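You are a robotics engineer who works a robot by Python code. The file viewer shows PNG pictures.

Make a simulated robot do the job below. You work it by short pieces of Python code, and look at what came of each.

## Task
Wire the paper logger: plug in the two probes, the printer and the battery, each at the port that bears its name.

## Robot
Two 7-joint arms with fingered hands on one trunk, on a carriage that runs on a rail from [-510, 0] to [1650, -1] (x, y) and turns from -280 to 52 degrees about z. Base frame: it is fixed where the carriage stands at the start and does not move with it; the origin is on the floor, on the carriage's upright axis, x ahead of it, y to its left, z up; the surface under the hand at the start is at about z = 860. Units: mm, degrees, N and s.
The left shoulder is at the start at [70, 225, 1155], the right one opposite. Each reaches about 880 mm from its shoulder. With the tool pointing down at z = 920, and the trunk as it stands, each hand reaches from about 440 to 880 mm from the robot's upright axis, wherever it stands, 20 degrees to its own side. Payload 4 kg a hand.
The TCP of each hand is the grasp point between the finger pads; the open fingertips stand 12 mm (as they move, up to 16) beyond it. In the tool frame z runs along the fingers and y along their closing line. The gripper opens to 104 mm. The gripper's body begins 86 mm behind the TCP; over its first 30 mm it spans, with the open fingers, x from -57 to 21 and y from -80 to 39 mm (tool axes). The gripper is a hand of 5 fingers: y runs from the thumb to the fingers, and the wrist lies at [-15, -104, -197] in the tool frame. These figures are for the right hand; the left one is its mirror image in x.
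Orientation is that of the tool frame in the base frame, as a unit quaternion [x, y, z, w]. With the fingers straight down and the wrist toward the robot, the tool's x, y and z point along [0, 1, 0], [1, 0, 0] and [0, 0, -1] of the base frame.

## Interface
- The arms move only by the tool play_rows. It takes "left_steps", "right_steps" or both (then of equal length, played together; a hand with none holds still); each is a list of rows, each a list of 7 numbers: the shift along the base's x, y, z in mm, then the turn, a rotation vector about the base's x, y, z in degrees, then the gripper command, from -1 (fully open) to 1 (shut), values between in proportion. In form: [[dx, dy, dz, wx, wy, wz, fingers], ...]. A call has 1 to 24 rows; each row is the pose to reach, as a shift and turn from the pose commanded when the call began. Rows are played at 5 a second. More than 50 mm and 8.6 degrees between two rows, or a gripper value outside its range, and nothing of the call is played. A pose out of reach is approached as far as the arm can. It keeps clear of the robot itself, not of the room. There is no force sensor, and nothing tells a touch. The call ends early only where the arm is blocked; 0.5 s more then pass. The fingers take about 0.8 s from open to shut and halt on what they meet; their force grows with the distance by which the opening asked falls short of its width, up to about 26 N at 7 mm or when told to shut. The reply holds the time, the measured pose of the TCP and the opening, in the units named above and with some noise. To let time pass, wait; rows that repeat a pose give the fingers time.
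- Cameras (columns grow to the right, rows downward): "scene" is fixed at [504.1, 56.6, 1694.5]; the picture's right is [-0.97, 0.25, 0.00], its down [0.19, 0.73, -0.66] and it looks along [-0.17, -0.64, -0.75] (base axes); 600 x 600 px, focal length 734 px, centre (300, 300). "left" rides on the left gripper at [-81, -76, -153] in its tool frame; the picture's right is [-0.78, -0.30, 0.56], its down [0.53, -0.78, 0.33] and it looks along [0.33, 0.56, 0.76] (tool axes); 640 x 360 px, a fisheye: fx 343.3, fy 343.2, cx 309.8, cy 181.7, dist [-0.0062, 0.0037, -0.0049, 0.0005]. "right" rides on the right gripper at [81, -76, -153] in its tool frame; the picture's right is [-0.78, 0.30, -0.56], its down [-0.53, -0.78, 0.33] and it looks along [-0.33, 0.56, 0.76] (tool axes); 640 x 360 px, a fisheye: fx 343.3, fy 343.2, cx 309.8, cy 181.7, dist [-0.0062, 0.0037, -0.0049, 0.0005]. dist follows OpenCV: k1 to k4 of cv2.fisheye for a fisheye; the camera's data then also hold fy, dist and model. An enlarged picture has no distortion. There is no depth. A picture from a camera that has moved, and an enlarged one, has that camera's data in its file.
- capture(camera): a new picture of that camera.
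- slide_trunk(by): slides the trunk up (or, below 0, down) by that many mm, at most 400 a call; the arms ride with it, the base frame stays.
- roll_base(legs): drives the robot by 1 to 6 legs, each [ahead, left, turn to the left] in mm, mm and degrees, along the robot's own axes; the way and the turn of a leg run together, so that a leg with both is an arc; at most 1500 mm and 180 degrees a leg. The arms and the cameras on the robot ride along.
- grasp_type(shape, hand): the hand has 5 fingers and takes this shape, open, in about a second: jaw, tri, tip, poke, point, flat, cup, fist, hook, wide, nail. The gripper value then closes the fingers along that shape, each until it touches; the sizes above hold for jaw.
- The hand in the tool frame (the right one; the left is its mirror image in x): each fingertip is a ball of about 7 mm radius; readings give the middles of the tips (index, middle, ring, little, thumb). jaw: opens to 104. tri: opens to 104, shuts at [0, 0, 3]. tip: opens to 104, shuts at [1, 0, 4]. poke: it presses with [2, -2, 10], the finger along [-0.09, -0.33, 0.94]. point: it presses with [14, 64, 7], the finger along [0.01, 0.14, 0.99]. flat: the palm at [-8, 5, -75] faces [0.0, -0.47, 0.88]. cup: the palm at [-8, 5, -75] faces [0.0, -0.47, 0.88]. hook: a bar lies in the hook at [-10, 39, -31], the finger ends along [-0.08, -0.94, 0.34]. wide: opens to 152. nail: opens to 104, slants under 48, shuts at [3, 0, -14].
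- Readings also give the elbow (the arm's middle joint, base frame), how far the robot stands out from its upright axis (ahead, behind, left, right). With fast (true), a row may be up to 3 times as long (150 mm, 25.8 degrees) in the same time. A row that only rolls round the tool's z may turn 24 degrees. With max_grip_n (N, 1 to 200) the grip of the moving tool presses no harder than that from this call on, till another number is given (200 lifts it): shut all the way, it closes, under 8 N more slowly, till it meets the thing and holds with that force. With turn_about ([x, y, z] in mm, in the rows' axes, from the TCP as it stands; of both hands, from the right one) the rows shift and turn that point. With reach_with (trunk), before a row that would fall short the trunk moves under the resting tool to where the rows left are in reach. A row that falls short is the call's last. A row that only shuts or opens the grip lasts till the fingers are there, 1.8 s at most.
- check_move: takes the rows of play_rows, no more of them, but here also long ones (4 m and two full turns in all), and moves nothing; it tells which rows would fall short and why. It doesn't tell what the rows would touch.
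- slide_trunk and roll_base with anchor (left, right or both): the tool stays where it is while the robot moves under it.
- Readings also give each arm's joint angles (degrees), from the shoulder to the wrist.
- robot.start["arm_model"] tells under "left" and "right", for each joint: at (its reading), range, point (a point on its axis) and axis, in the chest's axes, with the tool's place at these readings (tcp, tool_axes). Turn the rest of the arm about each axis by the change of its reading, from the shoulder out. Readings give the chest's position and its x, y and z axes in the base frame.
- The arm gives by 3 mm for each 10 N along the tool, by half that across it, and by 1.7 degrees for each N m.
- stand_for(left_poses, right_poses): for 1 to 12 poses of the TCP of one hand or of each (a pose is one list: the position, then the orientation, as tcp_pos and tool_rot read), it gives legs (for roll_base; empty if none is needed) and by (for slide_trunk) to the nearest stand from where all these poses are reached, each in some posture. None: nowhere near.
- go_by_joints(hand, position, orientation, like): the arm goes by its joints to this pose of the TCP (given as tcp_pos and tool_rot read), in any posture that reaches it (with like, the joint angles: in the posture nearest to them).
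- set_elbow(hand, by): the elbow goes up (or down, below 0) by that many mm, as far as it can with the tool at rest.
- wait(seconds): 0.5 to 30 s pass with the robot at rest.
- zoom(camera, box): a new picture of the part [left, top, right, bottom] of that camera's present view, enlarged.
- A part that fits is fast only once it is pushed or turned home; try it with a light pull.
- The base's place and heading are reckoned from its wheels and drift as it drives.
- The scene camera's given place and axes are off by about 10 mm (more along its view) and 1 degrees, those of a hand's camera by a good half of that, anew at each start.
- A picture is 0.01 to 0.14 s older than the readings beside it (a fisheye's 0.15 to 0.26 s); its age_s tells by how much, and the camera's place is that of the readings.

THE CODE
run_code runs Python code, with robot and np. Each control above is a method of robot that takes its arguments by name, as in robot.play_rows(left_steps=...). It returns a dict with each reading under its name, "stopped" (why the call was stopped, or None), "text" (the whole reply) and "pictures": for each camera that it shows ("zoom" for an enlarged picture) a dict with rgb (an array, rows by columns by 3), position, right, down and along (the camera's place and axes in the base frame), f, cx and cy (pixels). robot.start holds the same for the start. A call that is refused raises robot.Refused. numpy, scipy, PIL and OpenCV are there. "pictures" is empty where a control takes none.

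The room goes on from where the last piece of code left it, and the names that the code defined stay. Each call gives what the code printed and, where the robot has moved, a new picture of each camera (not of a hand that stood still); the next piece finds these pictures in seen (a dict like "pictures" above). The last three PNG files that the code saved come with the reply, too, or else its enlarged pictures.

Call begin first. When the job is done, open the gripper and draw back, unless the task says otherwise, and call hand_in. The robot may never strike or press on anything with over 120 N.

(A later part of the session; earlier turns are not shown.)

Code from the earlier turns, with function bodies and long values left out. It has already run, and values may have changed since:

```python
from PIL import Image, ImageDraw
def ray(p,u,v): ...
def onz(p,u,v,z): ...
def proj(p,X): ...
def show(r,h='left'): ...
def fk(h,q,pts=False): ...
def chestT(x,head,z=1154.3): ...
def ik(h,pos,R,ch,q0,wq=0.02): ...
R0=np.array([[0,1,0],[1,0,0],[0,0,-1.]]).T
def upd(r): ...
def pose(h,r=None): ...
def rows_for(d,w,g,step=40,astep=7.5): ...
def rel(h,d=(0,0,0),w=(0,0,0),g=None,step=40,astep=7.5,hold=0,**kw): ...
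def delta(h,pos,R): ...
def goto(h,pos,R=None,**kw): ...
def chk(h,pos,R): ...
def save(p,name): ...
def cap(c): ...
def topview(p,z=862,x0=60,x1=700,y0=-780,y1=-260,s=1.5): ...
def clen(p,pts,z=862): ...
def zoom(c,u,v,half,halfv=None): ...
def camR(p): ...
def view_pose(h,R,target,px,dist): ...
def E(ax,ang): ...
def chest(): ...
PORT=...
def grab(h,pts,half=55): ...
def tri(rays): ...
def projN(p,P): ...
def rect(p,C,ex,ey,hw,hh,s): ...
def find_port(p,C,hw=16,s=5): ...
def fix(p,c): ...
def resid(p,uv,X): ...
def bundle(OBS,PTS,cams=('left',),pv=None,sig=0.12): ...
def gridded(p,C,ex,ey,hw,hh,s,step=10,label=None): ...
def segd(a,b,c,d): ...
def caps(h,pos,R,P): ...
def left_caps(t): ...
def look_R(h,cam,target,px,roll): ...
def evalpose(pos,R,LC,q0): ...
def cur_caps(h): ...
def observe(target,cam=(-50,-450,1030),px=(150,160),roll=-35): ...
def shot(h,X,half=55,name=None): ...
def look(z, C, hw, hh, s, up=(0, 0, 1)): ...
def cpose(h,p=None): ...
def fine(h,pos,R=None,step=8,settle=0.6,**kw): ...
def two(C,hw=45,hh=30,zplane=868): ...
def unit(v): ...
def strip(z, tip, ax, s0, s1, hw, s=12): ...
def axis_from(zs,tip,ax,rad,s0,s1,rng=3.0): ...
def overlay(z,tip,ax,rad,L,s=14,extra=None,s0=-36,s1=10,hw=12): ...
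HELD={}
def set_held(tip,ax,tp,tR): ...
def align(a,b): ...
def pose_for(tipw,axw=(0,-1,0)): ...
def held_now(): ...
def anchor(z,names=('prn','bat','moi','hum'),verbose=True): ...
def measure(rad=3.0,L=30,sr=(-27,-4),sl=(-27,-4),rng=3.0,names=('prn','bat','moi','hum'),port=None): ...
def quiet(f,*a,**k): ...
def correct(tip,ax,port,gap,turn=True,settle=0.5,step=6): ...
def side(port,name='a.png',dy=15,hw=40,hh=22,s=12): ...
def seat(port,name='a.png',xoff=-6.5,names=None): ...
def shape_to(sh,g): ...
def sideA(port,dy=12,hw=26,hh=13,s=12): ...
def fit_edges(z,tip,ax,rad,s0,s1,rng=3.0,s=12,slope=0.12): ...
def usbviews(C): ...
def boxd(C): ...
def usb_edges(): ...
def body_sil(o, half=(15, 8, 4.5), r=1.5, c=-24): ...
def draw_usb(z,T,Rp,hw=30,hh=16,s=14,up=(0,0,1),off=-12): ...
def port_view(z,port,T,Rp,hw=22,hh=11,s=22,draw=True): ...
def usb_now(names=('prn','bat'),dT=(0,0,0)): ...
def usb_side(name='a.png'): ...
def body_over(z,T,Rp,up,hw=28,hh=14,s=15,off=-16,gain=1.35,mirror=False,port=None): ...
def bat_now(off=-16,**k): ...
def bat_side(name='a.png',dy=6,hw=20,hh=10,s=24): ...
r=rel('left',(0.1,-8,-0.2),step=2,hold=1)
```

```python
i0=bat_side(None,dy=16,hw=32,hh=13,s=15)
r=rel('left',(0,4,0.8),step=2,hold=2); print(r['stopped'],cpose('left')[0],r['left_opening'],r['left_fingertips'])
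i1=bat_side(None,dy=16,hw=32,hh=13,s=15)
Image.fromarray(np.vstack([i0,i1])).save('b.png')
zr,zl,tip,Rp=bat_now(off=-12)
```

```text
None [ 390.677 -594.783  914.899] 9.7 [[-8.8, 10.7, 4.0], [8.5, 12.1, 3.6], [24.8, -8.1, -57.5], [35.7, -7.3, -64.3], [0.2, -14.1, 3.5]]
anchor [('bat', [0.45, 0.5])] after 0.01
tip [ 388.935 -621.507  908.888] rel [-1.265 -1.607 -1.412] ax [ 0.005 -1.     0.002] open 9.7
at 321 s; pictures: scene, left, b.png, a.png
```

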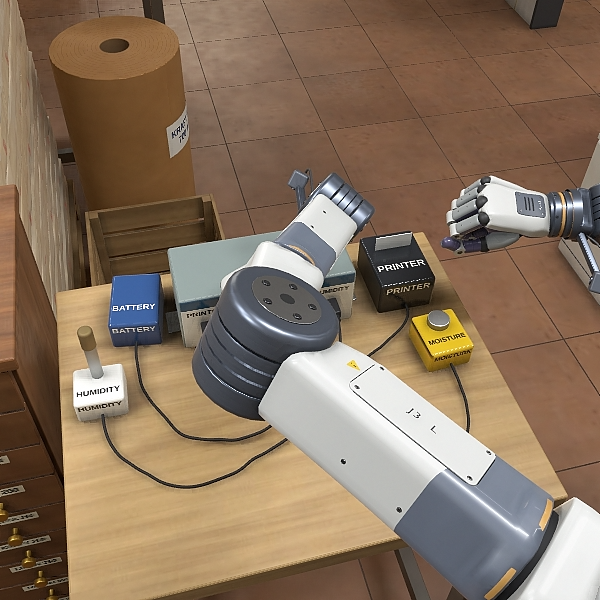

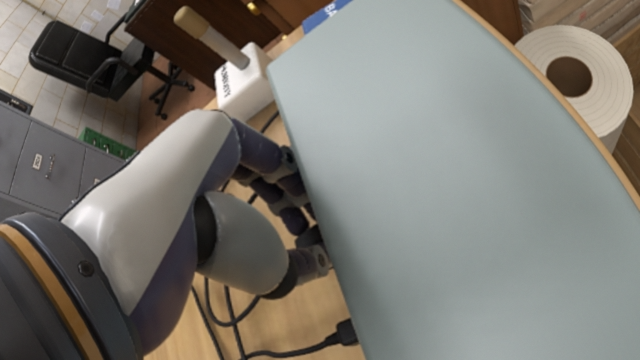

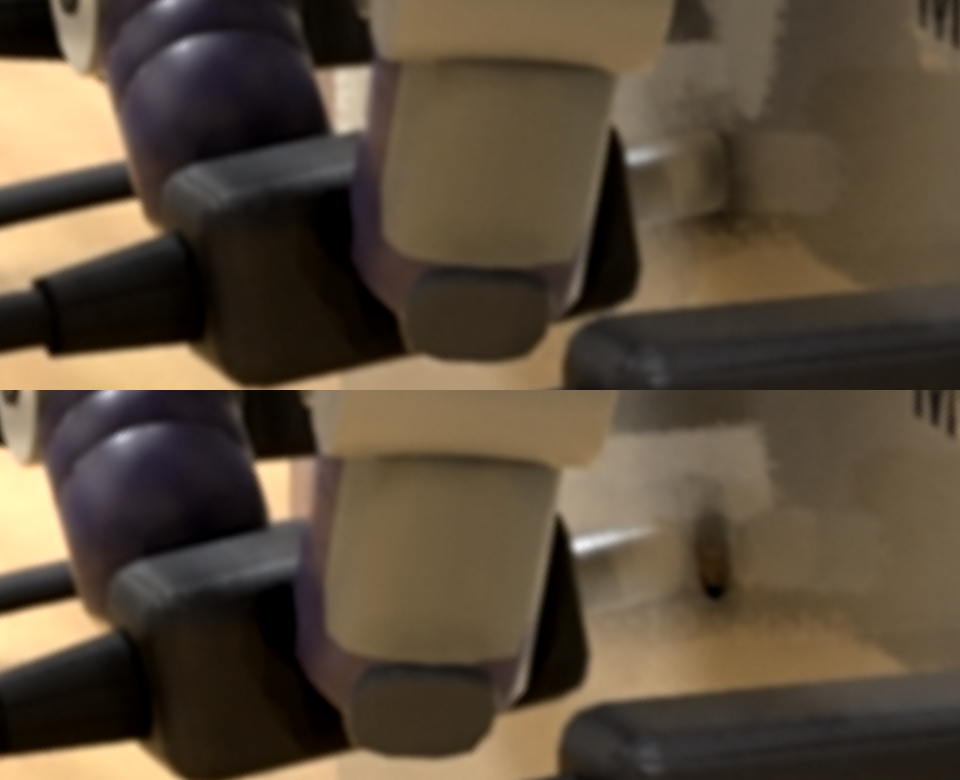

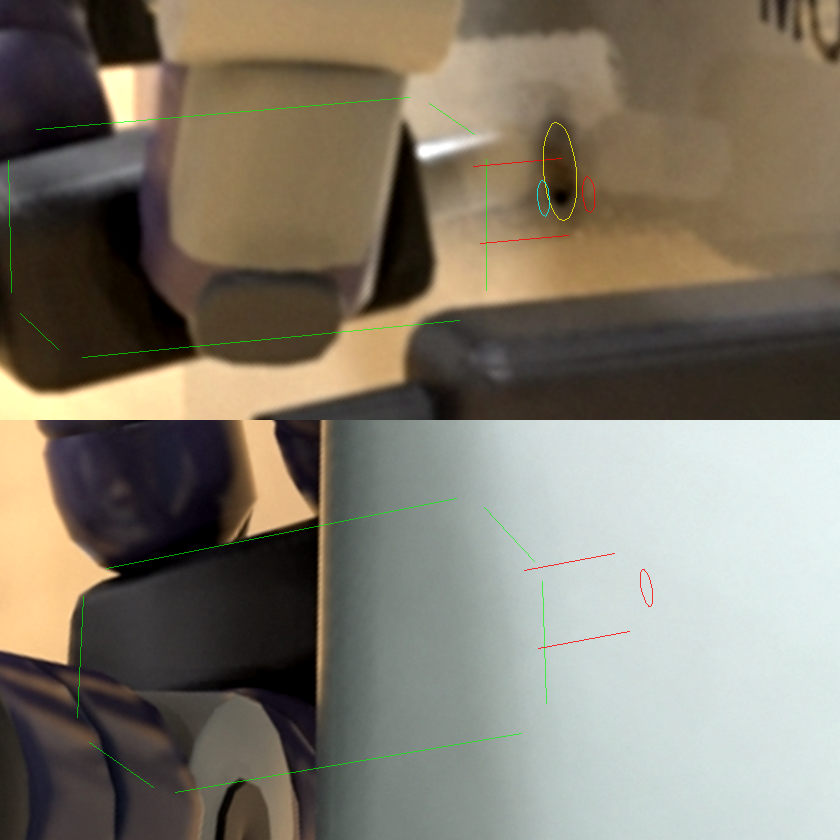

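```python
r=rel('left',(0,28,0),step=7)
tp,tR=cpose('left'); print(tp)
r=rel('left',(0,0,876.5-tp[2]),step=6,hold=1); print(cpose('left')[0],r['left_opening'])
r=rel('left',g=0.55,hold=2)
r=rel('left',(0,0,20),step=7); r=rel('left',(0,15,75),step=15)
shape_to('tip',0.5)
fine('left',np.array([390,-545,930]),R0,step=12,settle=0.6)
C=np.array([390,-565,868.]); zl=shot('left',C,70); zr=shot('right',C+[0,0,10],54)
Image.fromarray(gridded(zl,C,(-1,0,0),(0,1,0),40,40,9)).save('b.png')
Image.fromarray(look(zr,C+[0,0,10],50,30,8)).save('a.png')
```

```text
[ 391.062 -567.454  915.357]
[ 390.762 -567.487  878.343] 9.4
tip 24.9 [[-0.1, 20.8, 4.0], [9.1, -4.3, -47.3], [25.3, -6.6, -54.7], [37.0, -8.9, -60.9], [-0.2, -20.9, 3.0]]
at [ 387.039 -545.137  930.291] err [-2.961 -0.137  0.291] [-0.114 -0.154  0.007] open 24.8
at 333 s; pictures: scene, left, b.png, a.png
```

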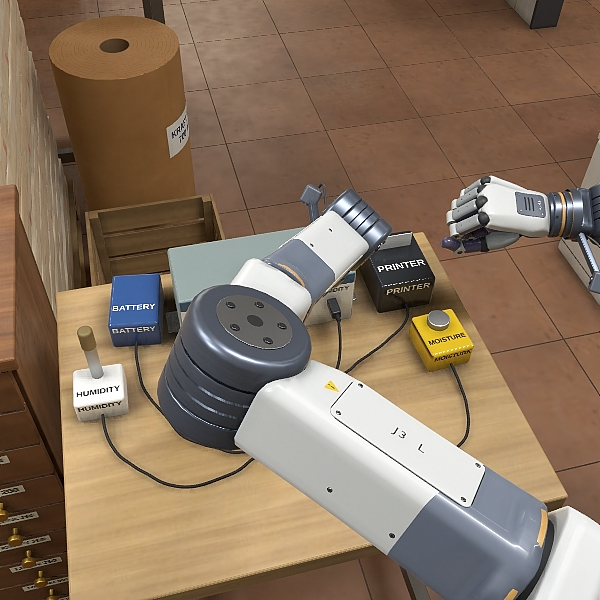

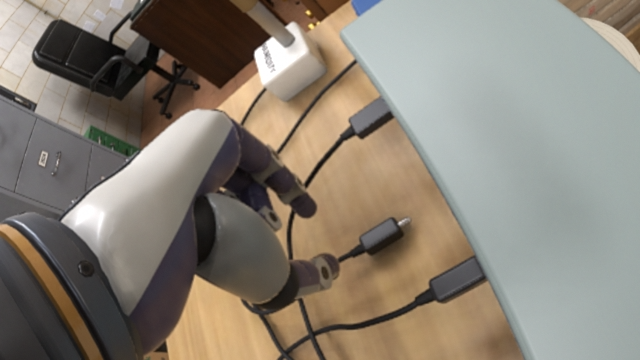

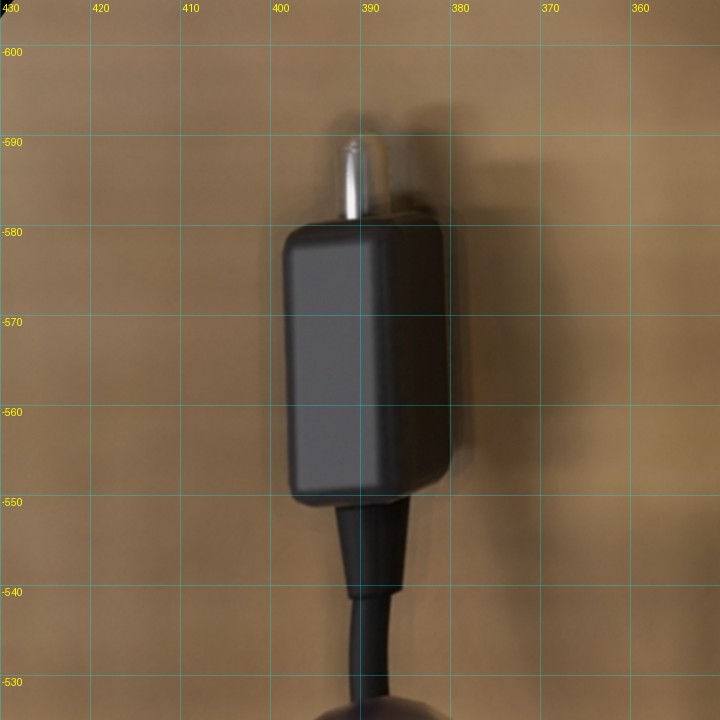

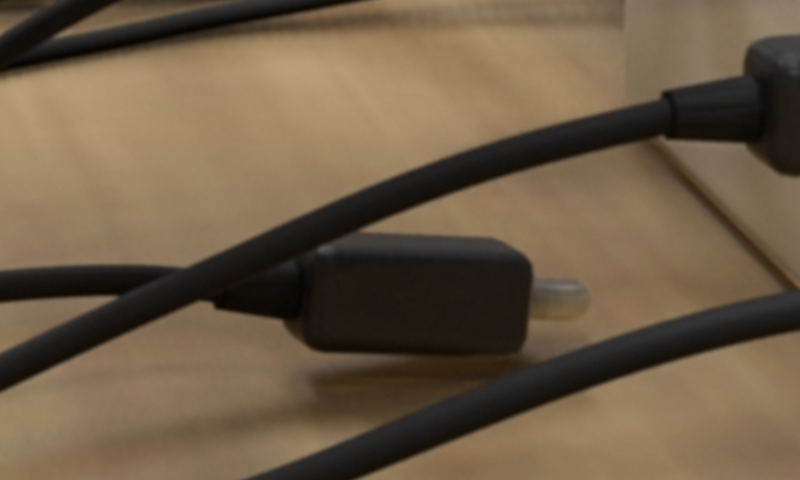

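```python
gb=np.array([388.5,-564.3,873.8])
fine('left',gb+[0,0,20],R0,step=8,settle=0.5,g=0.55)
fine('left',gb,R0,step=5,settle=0.5)
r=rel('left',g=1,hold=2,max_grip_n=18); print(r['left_opening'],r['left_fingertips'])
r=rel('left',(1,4,40),step=7); upd(robot.wait(seconds=0.5))
HELD['tip']=np.array([-25.5,-0.7,7]); HELD['ax']=unit([-1,0,0.1])
zr,zl,tip,Rp=bat_now(); a0=np.asarray(Image.open('a.png'))
upd(robot.wait(seconds=2))
zr,zl,tip,Rp=bat_now(); a1=np.asarray(Image.open('a.png'))
Image.fromarray(np.hstack([a0,a1])).save('a.png')
```

```text
at [ 389.397 -564.944  894.366] err [ 0.897 -0.644  0.566] [-0.104 -0.124 -0.018] open 24.4
at [ 390.319 -562.493  873.026] err [ 1.819  1.807 -0.774] [ 0.16   0.34  -0.055] open 24.3
7.4 [[-0.4, 9.2, 4.7], [7.8, -4.8, -53.0], [23.8, -7.2, -60.0], [35.9, -7.6, -66.7], [0.4, -13.4, 3.0]]
anchor [('bat', [0.85, 0.08])] after 0.01
tip [ 389.517 -585.451  905.556] rel [-0.683 34.449 -4.744] ax [-0.001 -0.995 -0.1  ] open 5.9
anchor [('bat', [0.85, 0.07])] after 0.01
tip [ 389.539 -585.431  905.373] rel [-0.661 34.469 -4.927] ax [-0.001 -0.995 -0.1  ] open 5.7
at 343 s; pictures: scene, left, a.png
```

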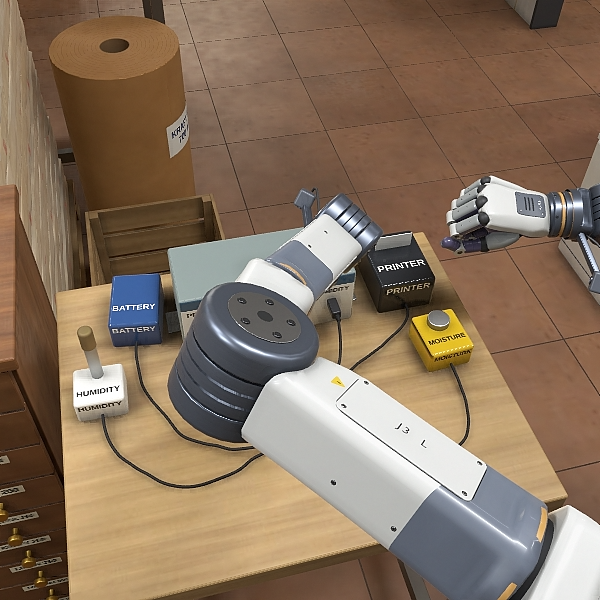

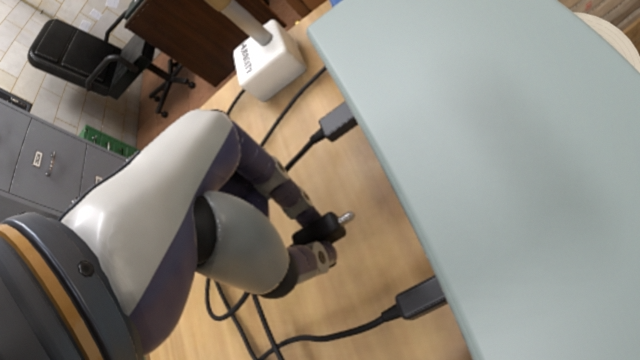

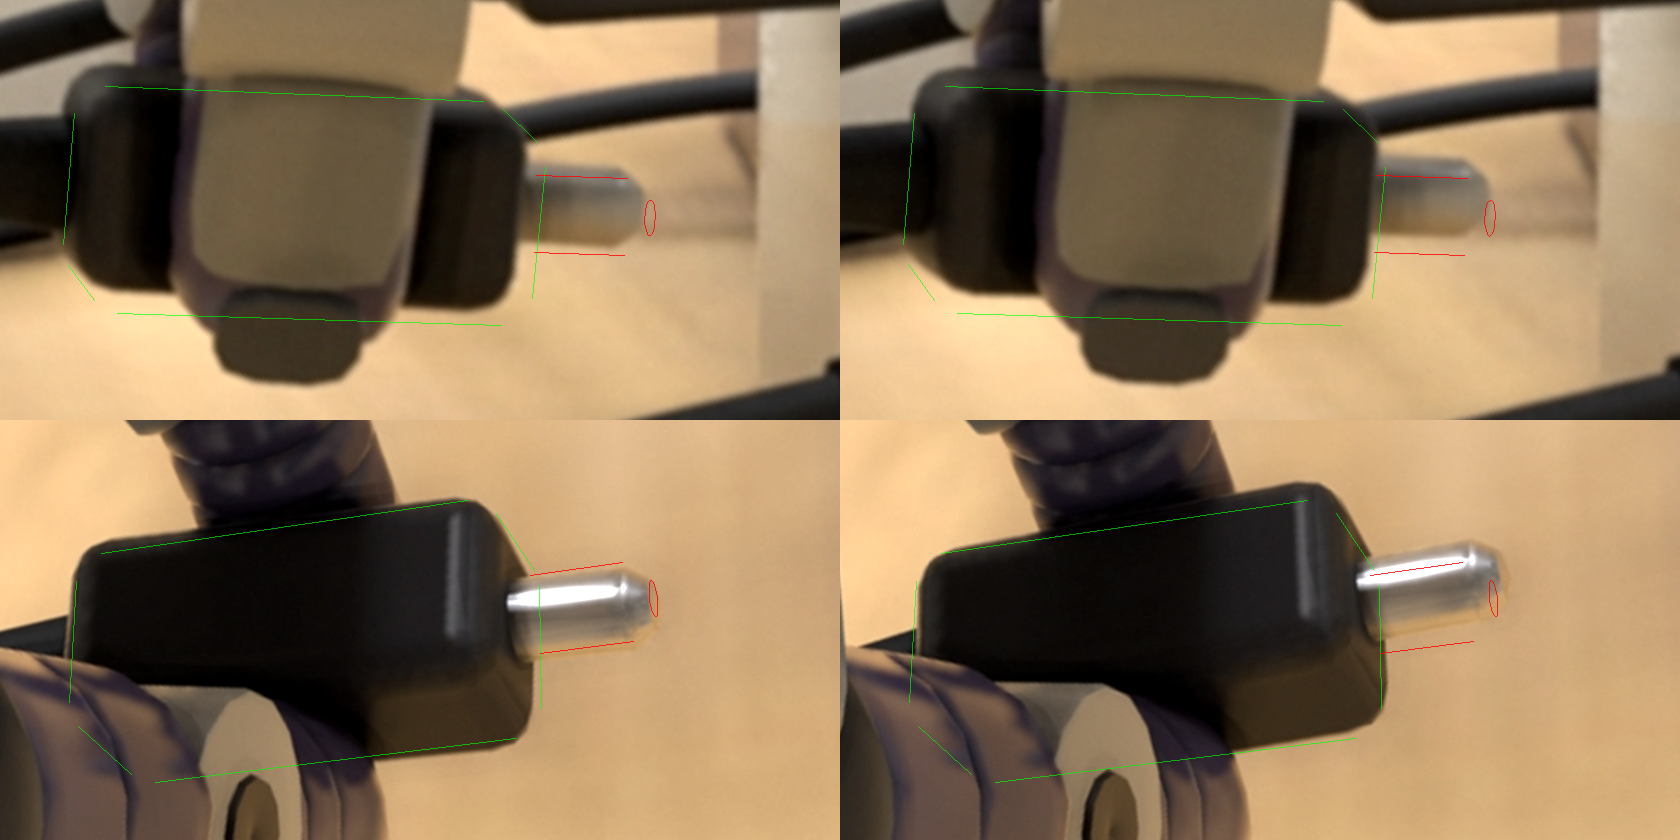

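```python
HELD['tip']=np.array([-25.6,0.0,6.2]); HELD['ax']=unit([-1,0.02,0.115])
p,R=pose_for(PORT['bat']+[0,30,0]); fine('left',p,R,step=8,settle=0.5)
zr,zl,tip,Rp=bat_now(); a0=np.asarray(Image.open('a.png'))
upd(robot.wait(seconds=1.5))
zr,zl,tip,Rp=bat_now(); a1=np.asarray(Image.open('a.png'))
Image.fromarray(np.hstack([a0,a1])).save('a.png')
```

```text
at [ 391.262 -562.763  912.436] err [ 0.546  1.002 -1.099] [ 0.179 -0.087  0.05 ] open 5.7
anchor [('bat', [0.93, 0.26])] after 0.01
tip [ 390.774 -588.888  909.119] rel [ 0.574 31.012 -1.181] ax [ 0.001 -1.    -0.003] open 5.7
anchor [('bat', [0.82, 0.1])] after 0.01
tip [ 390.782 -588.953  909.131] rel [ 0.582 30.947 -1.169] ax [ 0.001 -1.    -0.003] open 5.7
at 345 s; pictures: scene, left, a.png
```

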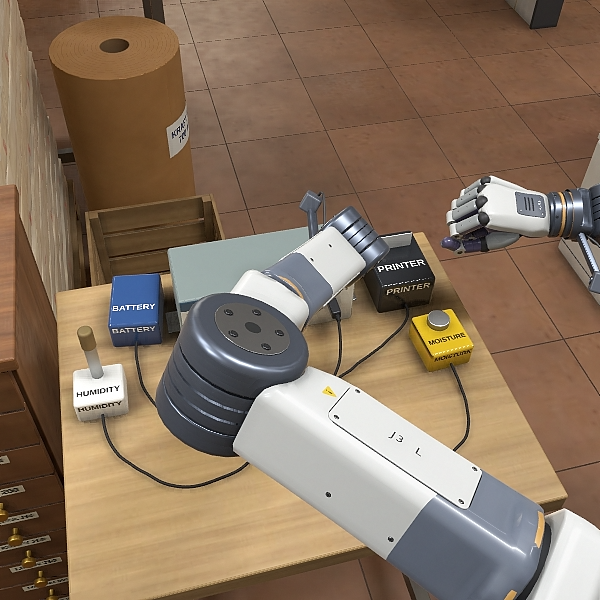

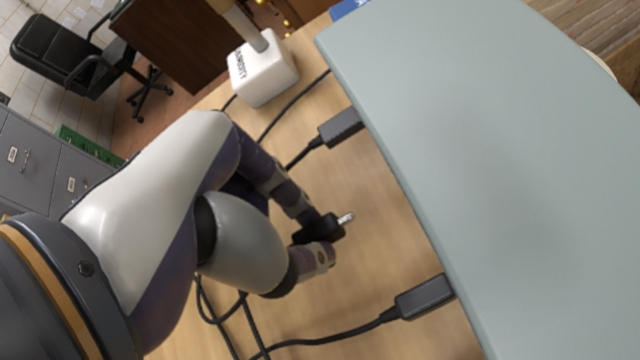

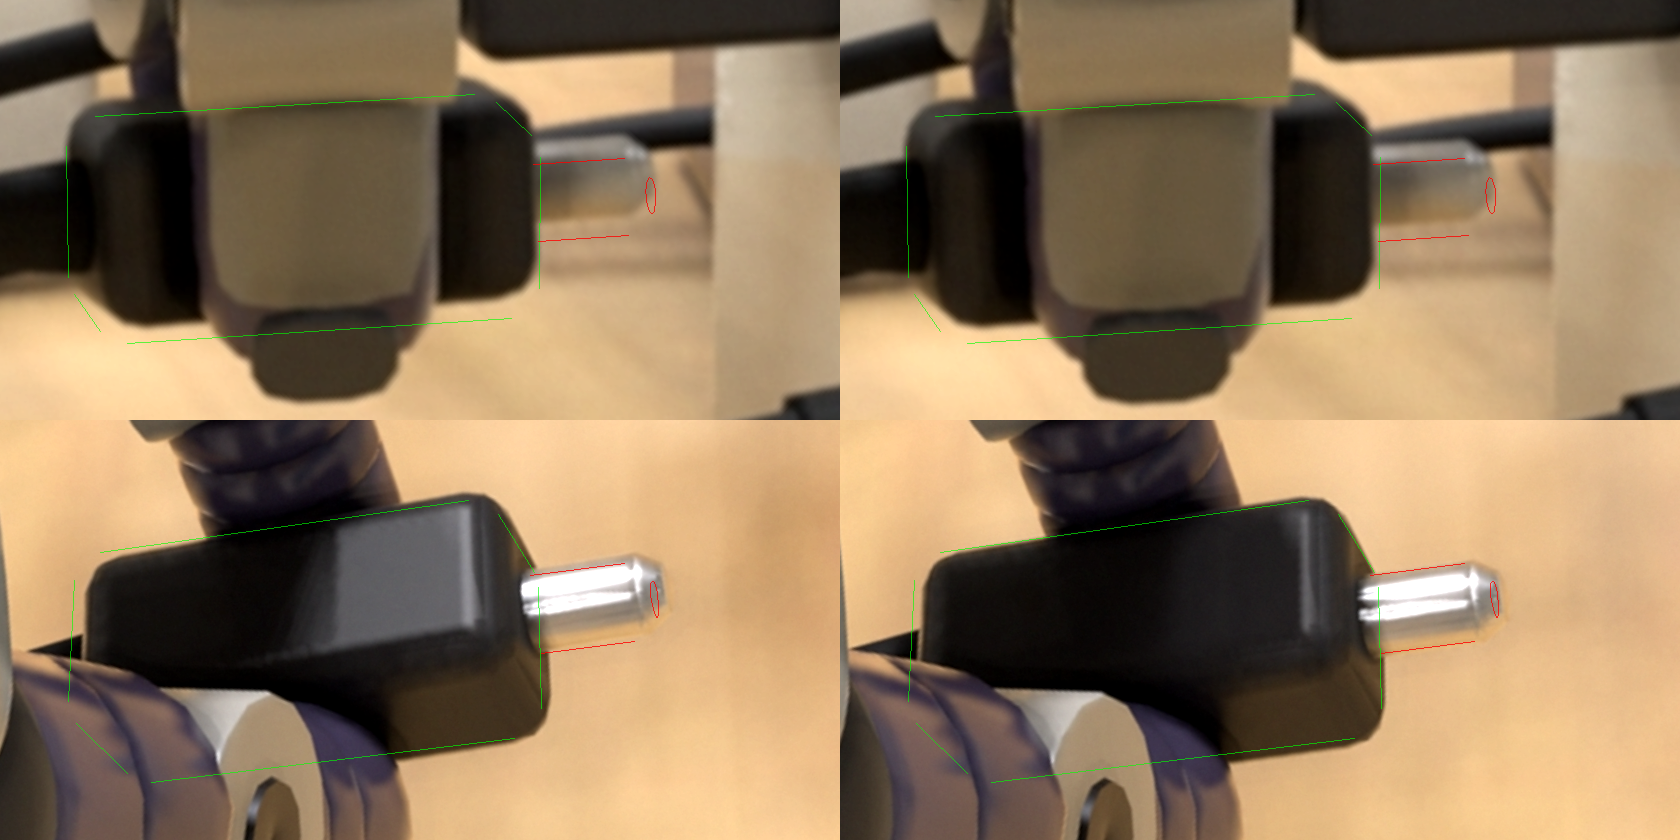

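```python
HELD['tip']=HELD['tip']+np.array([0,-0.7,-1.5])
r=rel('left',(0.2,-27.5,-0.3),step=7,hold=2); print(held_now()[0]-PORT['bat'],r['left_opening']); bat_side();
```

```text
[0.191 2.07  1.203] 5.7
at 347 s; pictures: scene, left, a.png
```

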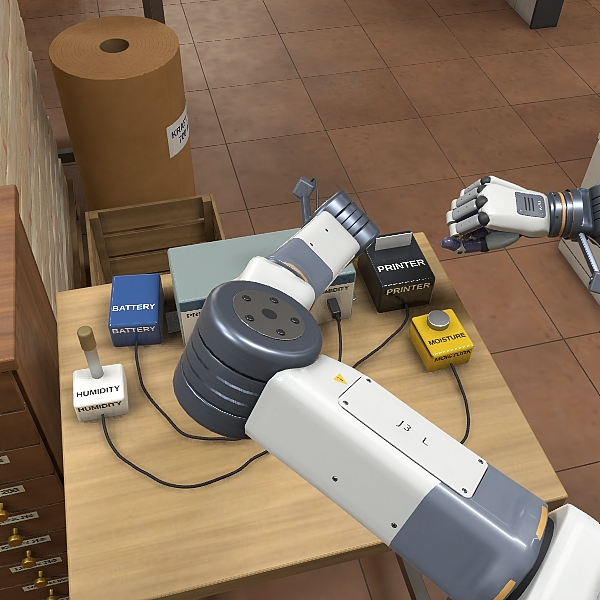

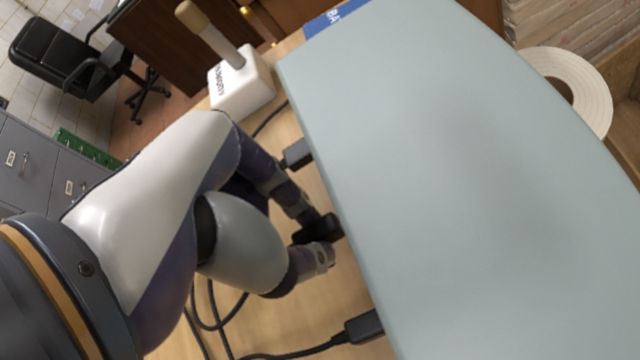

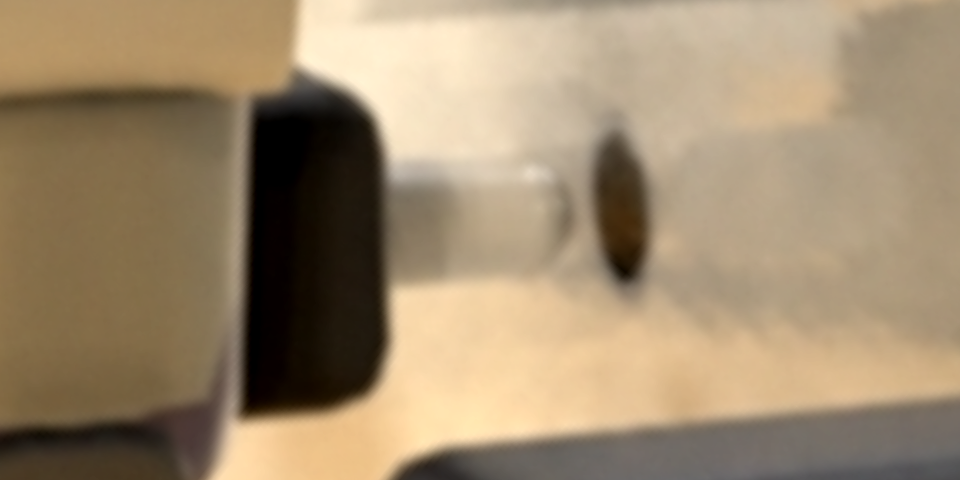

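```python
r=rel('left',(0,-6,0.2),step=2,hold=1); print(r['stopped'],cpose('left')[0],r['left_opening']); bat_side(dy=14,hw=32,hh=13,s=15);
```

```text
None [ 391.826 -596.242  914.239] 5.8
at 348 s; pictures: scene, left, a.png
```

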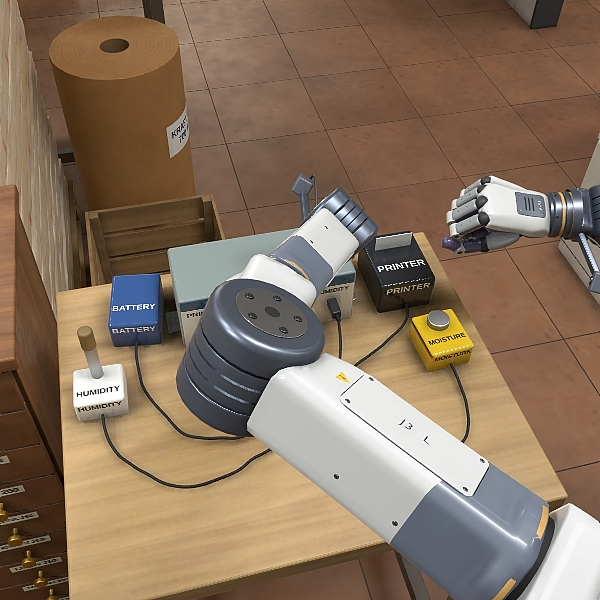

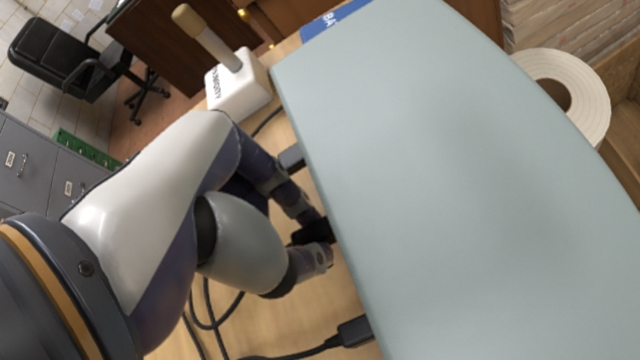

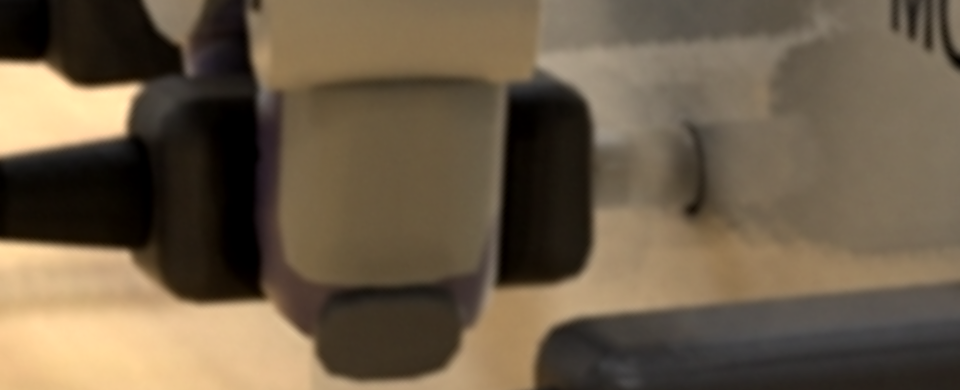

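```python
g=1
r=upd(robot.play_rows(left_steps=[[-0.6,-0.5,-0.9,0,0,0,g],[-0.7,-2,-0.9,0,0,0,g],[-0.7,-3.5,-0.9,0,0,0,g],[-0.7,-5,-0.9,0,0,0,g],[-0.7,-5,-0.9,0,0,0,g]],max_grip_n=200))
print(r['stopped'],cpose('left')[0],r['left_opening'],r['left_fingertips'][0],r['left_fingertips'][4]); bat_side(dy=14,hw=32,hh=13,s=15);
```

```text
None [ 392.372 -599.798  913.872] 4.8 [-1.0, 9.9, 4.0] [0.8, -12.0, 3.3]
at 349 s; pictures: scene, left, a.png
```

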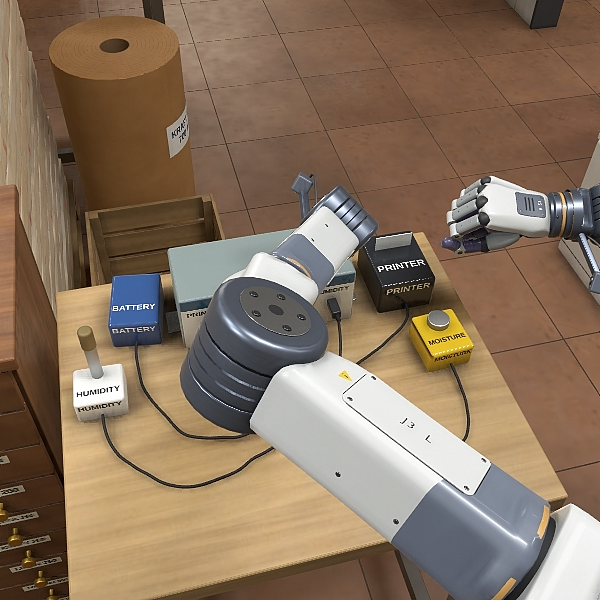

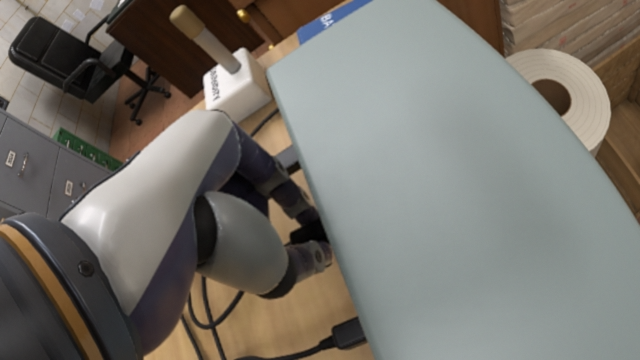

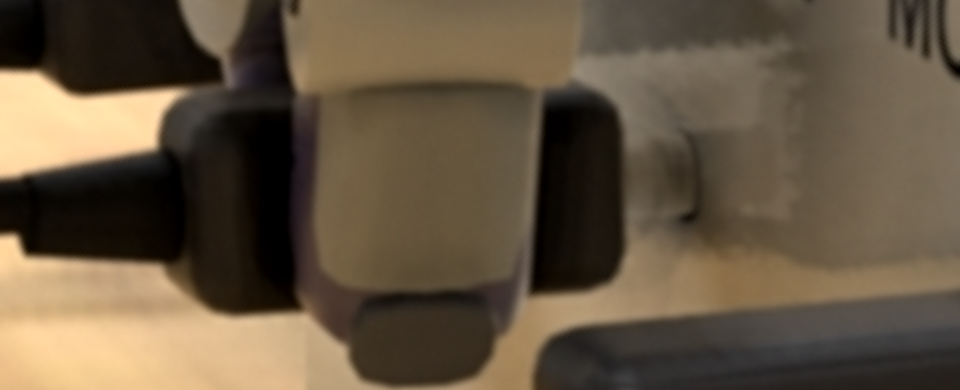

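```python
ims=[]
for dx,d in ((-0.8,4),(0,3)):
    r=rel('left',(dx,-d,0),step=2,hold=1); print(r['stopped'],r['left_opening'],cpose('left')[0],r['left_fingertips'][0],r['left_fingertips'][4]); ims.append(bat_side(None,dy=14,hw=32,hh=13,s=15))
Image.fromarray(np.vstack(ims)).save('a.png')
```

```text
None 4.8 [ 392.311 -600.056  912.332] [-1.0, 9.9, 4.0] [1.1, -12.2, 1.4]
None 4.7 [ 391.307 -603.991  913.676] [-1.0, 9.9, 4.0] [1.1, -12.2, 1.4]
at 351 s; pictures: scene, left, a.png
```

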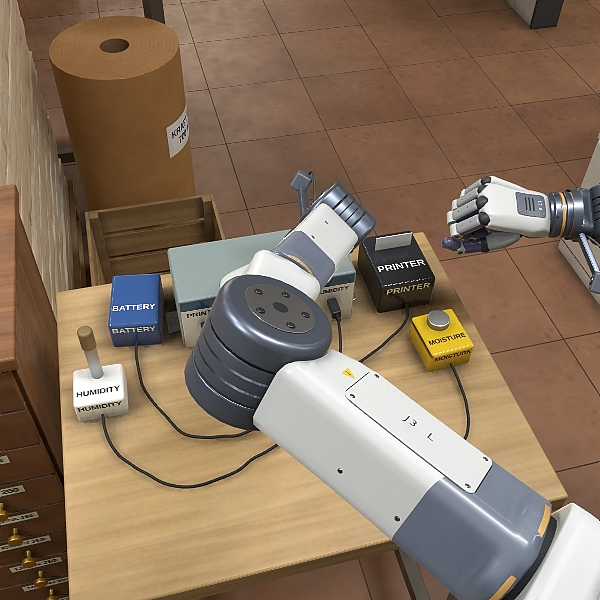

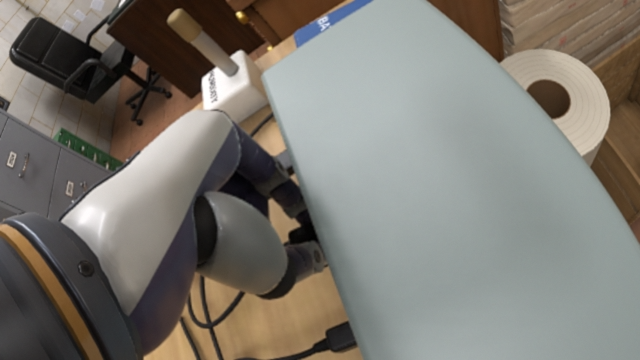

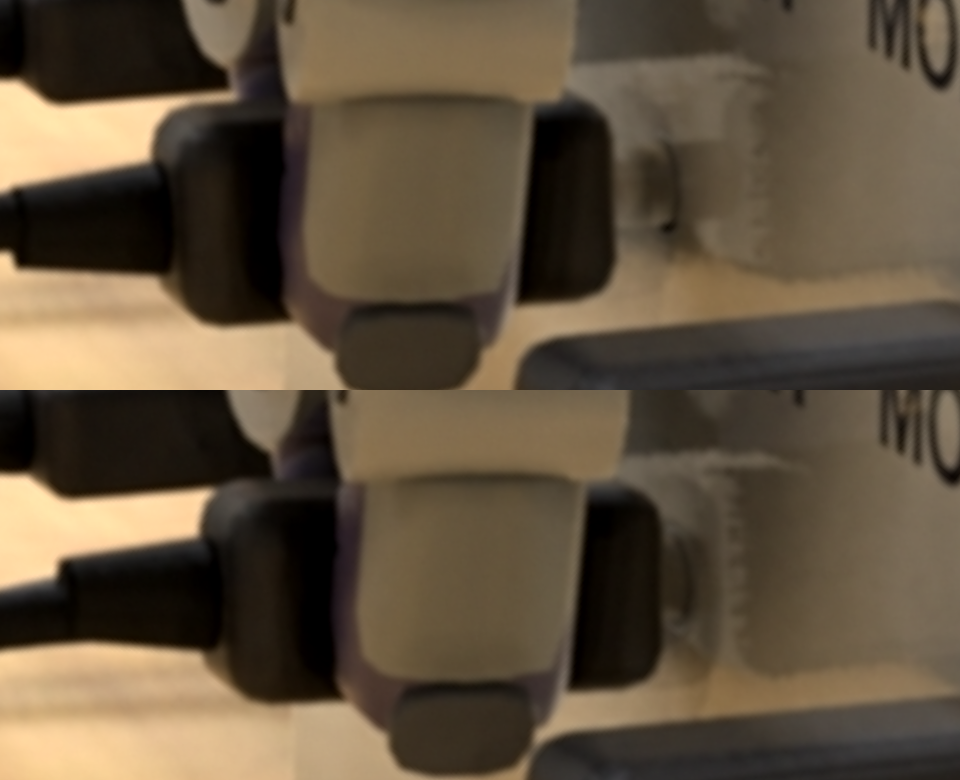

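```python
ims=[]
for dx,d,dz in ((-0.5,3,-0.5),(0,2.5,0)):
    r=rel('left',(dx,-d,dz),step=2,hold=1); print(r['stopped'],r['left_opening'],cpose('left')[0],r['left_fingertips'][0],r['left_fingertips'][4]); ims.append(bat_side(None,dy=14,hw=32,hh=13,s=15))
Image.fromarray(np.vstack(ims)).save('a.png')
```

```text
None 4.7 [ 391.197 -604.079  912.916] [-1.0, 9.9, 4.0] [1.1, -12.2, 1.4]
None 4.6 [ 391.02  -607.689  913.458] [-1.0, 9.9, 4.0] [5.5, -12.4, 2.0]
at 352 s; pictures: scene, left, a.png
```

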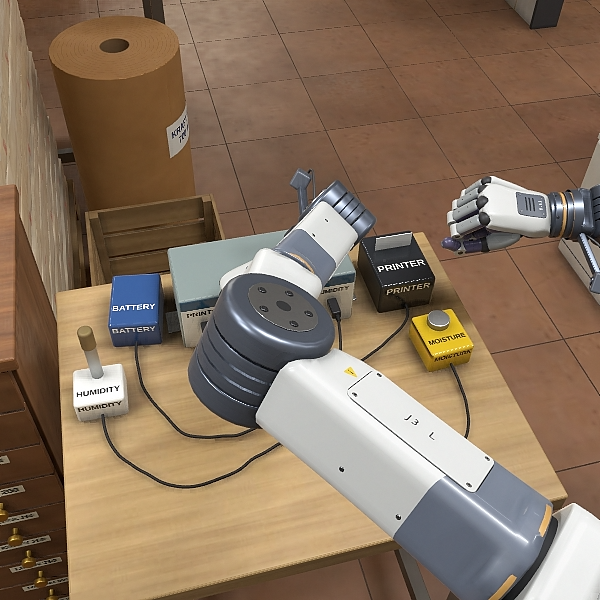

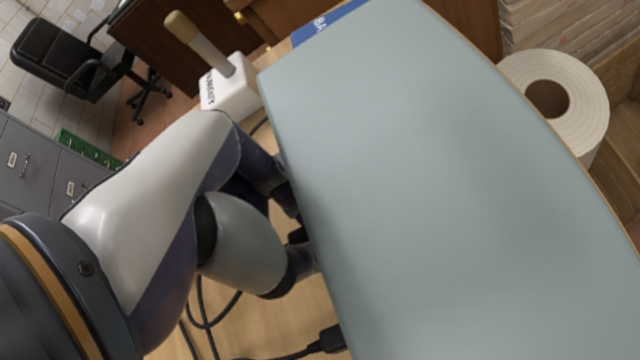

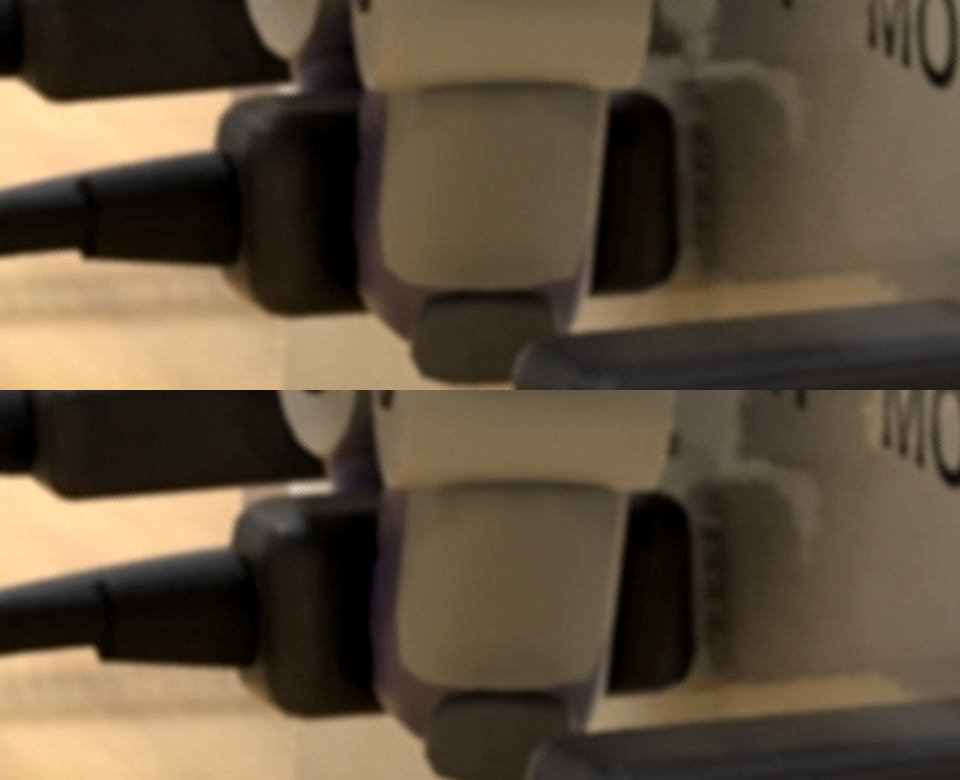

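```python
r=rel('left',(0,10,0),step=3,hold=1); print(r['stopped'],cpose('left')[0],r['left_fingertips'][0],r['left_fingertips'][4])
r=rel('left',g=0.5,hold=1); print(cpose('left')[0]); r=rel('left',(0,5,16),step=6); r=rel('left',(0,35,55),step=14); upd(robot.wait(seconds=0.5))
zr=shot('right',PORT['bat']+[0,15,0],54)
Image.fromarray(look(zr,PORT['bat']+[0,15,0],50,35,9)).save('a.png')
Image.fromarray(gridded(zr,PORT['bat']+np.array([-6.5,15,0]),(0,-1,0),(0,0,-1),28,15,16,step=5)).save('b.png')
```

```text
None [ 390.521 -605.353  912.932] [-1.0, 9.9, 4.0] [2.5, -11.6, 2.1]
[ 389.073 -604.486  913.539]
at 358 s; pictures: scene, left, a.png, b.png
```

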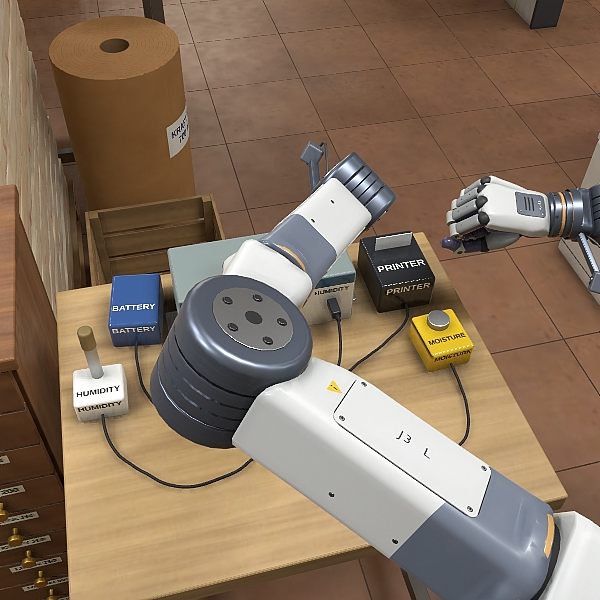

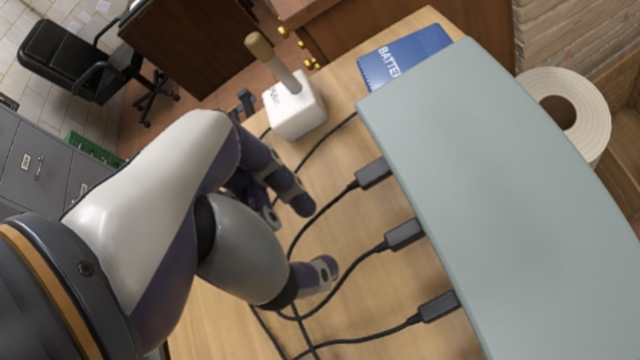

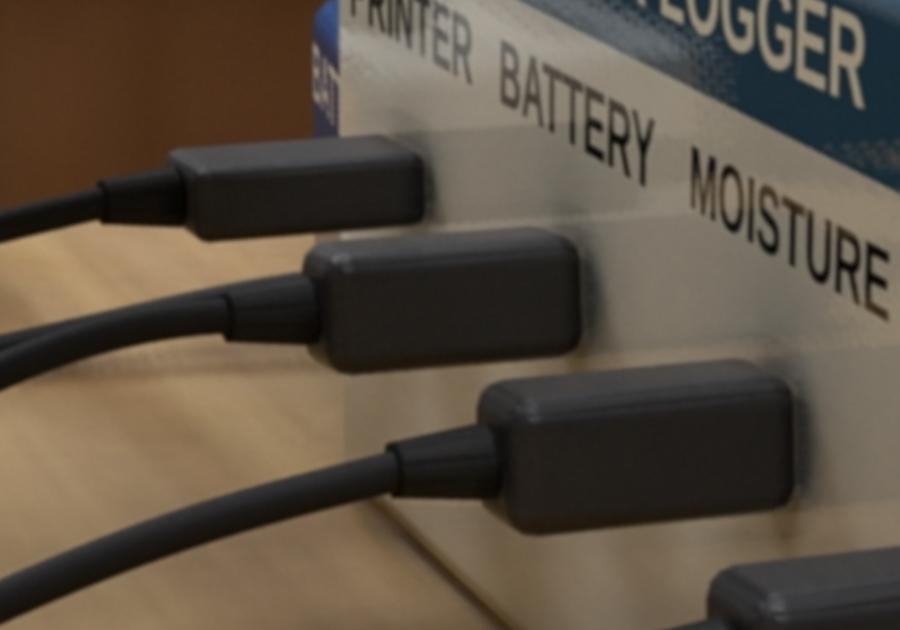

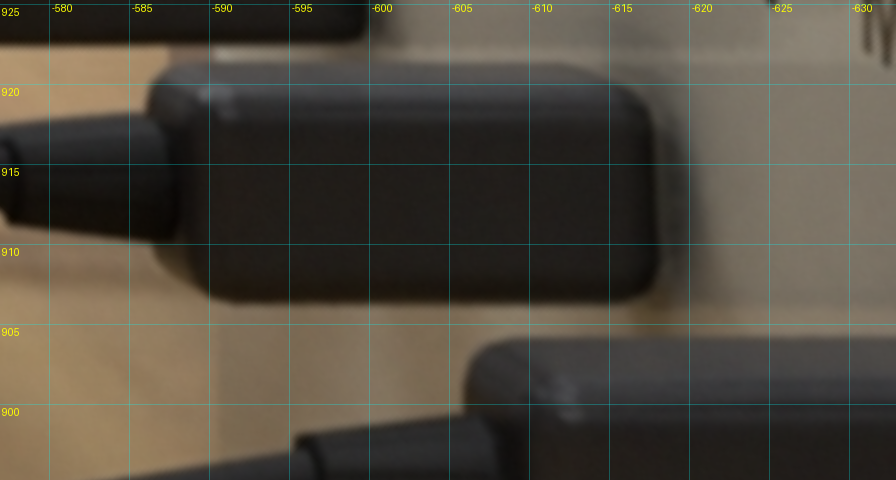

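```python
r=rel('right',(-60,0,30))
ims=[]
for x,names in ((470,('prn','bat')),(360,('moi','hum'))):
    quiet(fine,'left',np.array([x,-522,990.]),R0,step=20,settle=0.7)
    for n in names:
        z=shot('left',PORT[n]+[0,15,0],54); print(n,z['position'])
        im=gridded(z,PORT[n]+np.array([0,15,4.5 if n=='prn' else 6.5]),(-1,0,0),(0,1,0),15,24,12,step=5,label=n); ims.append(im)
Image.fromarray(np.hstack(ims)).save('a.png')
```

```text
prn [ 384.722 -604.291 1146.868]
bat [ 384.722 -604.291 1146.868]
moi [ 276.52  -604.783 1150.068]
hum [ 276.52  -604.783 1150.068]
at 364 s; pictures: scene, right, left, a.png
```

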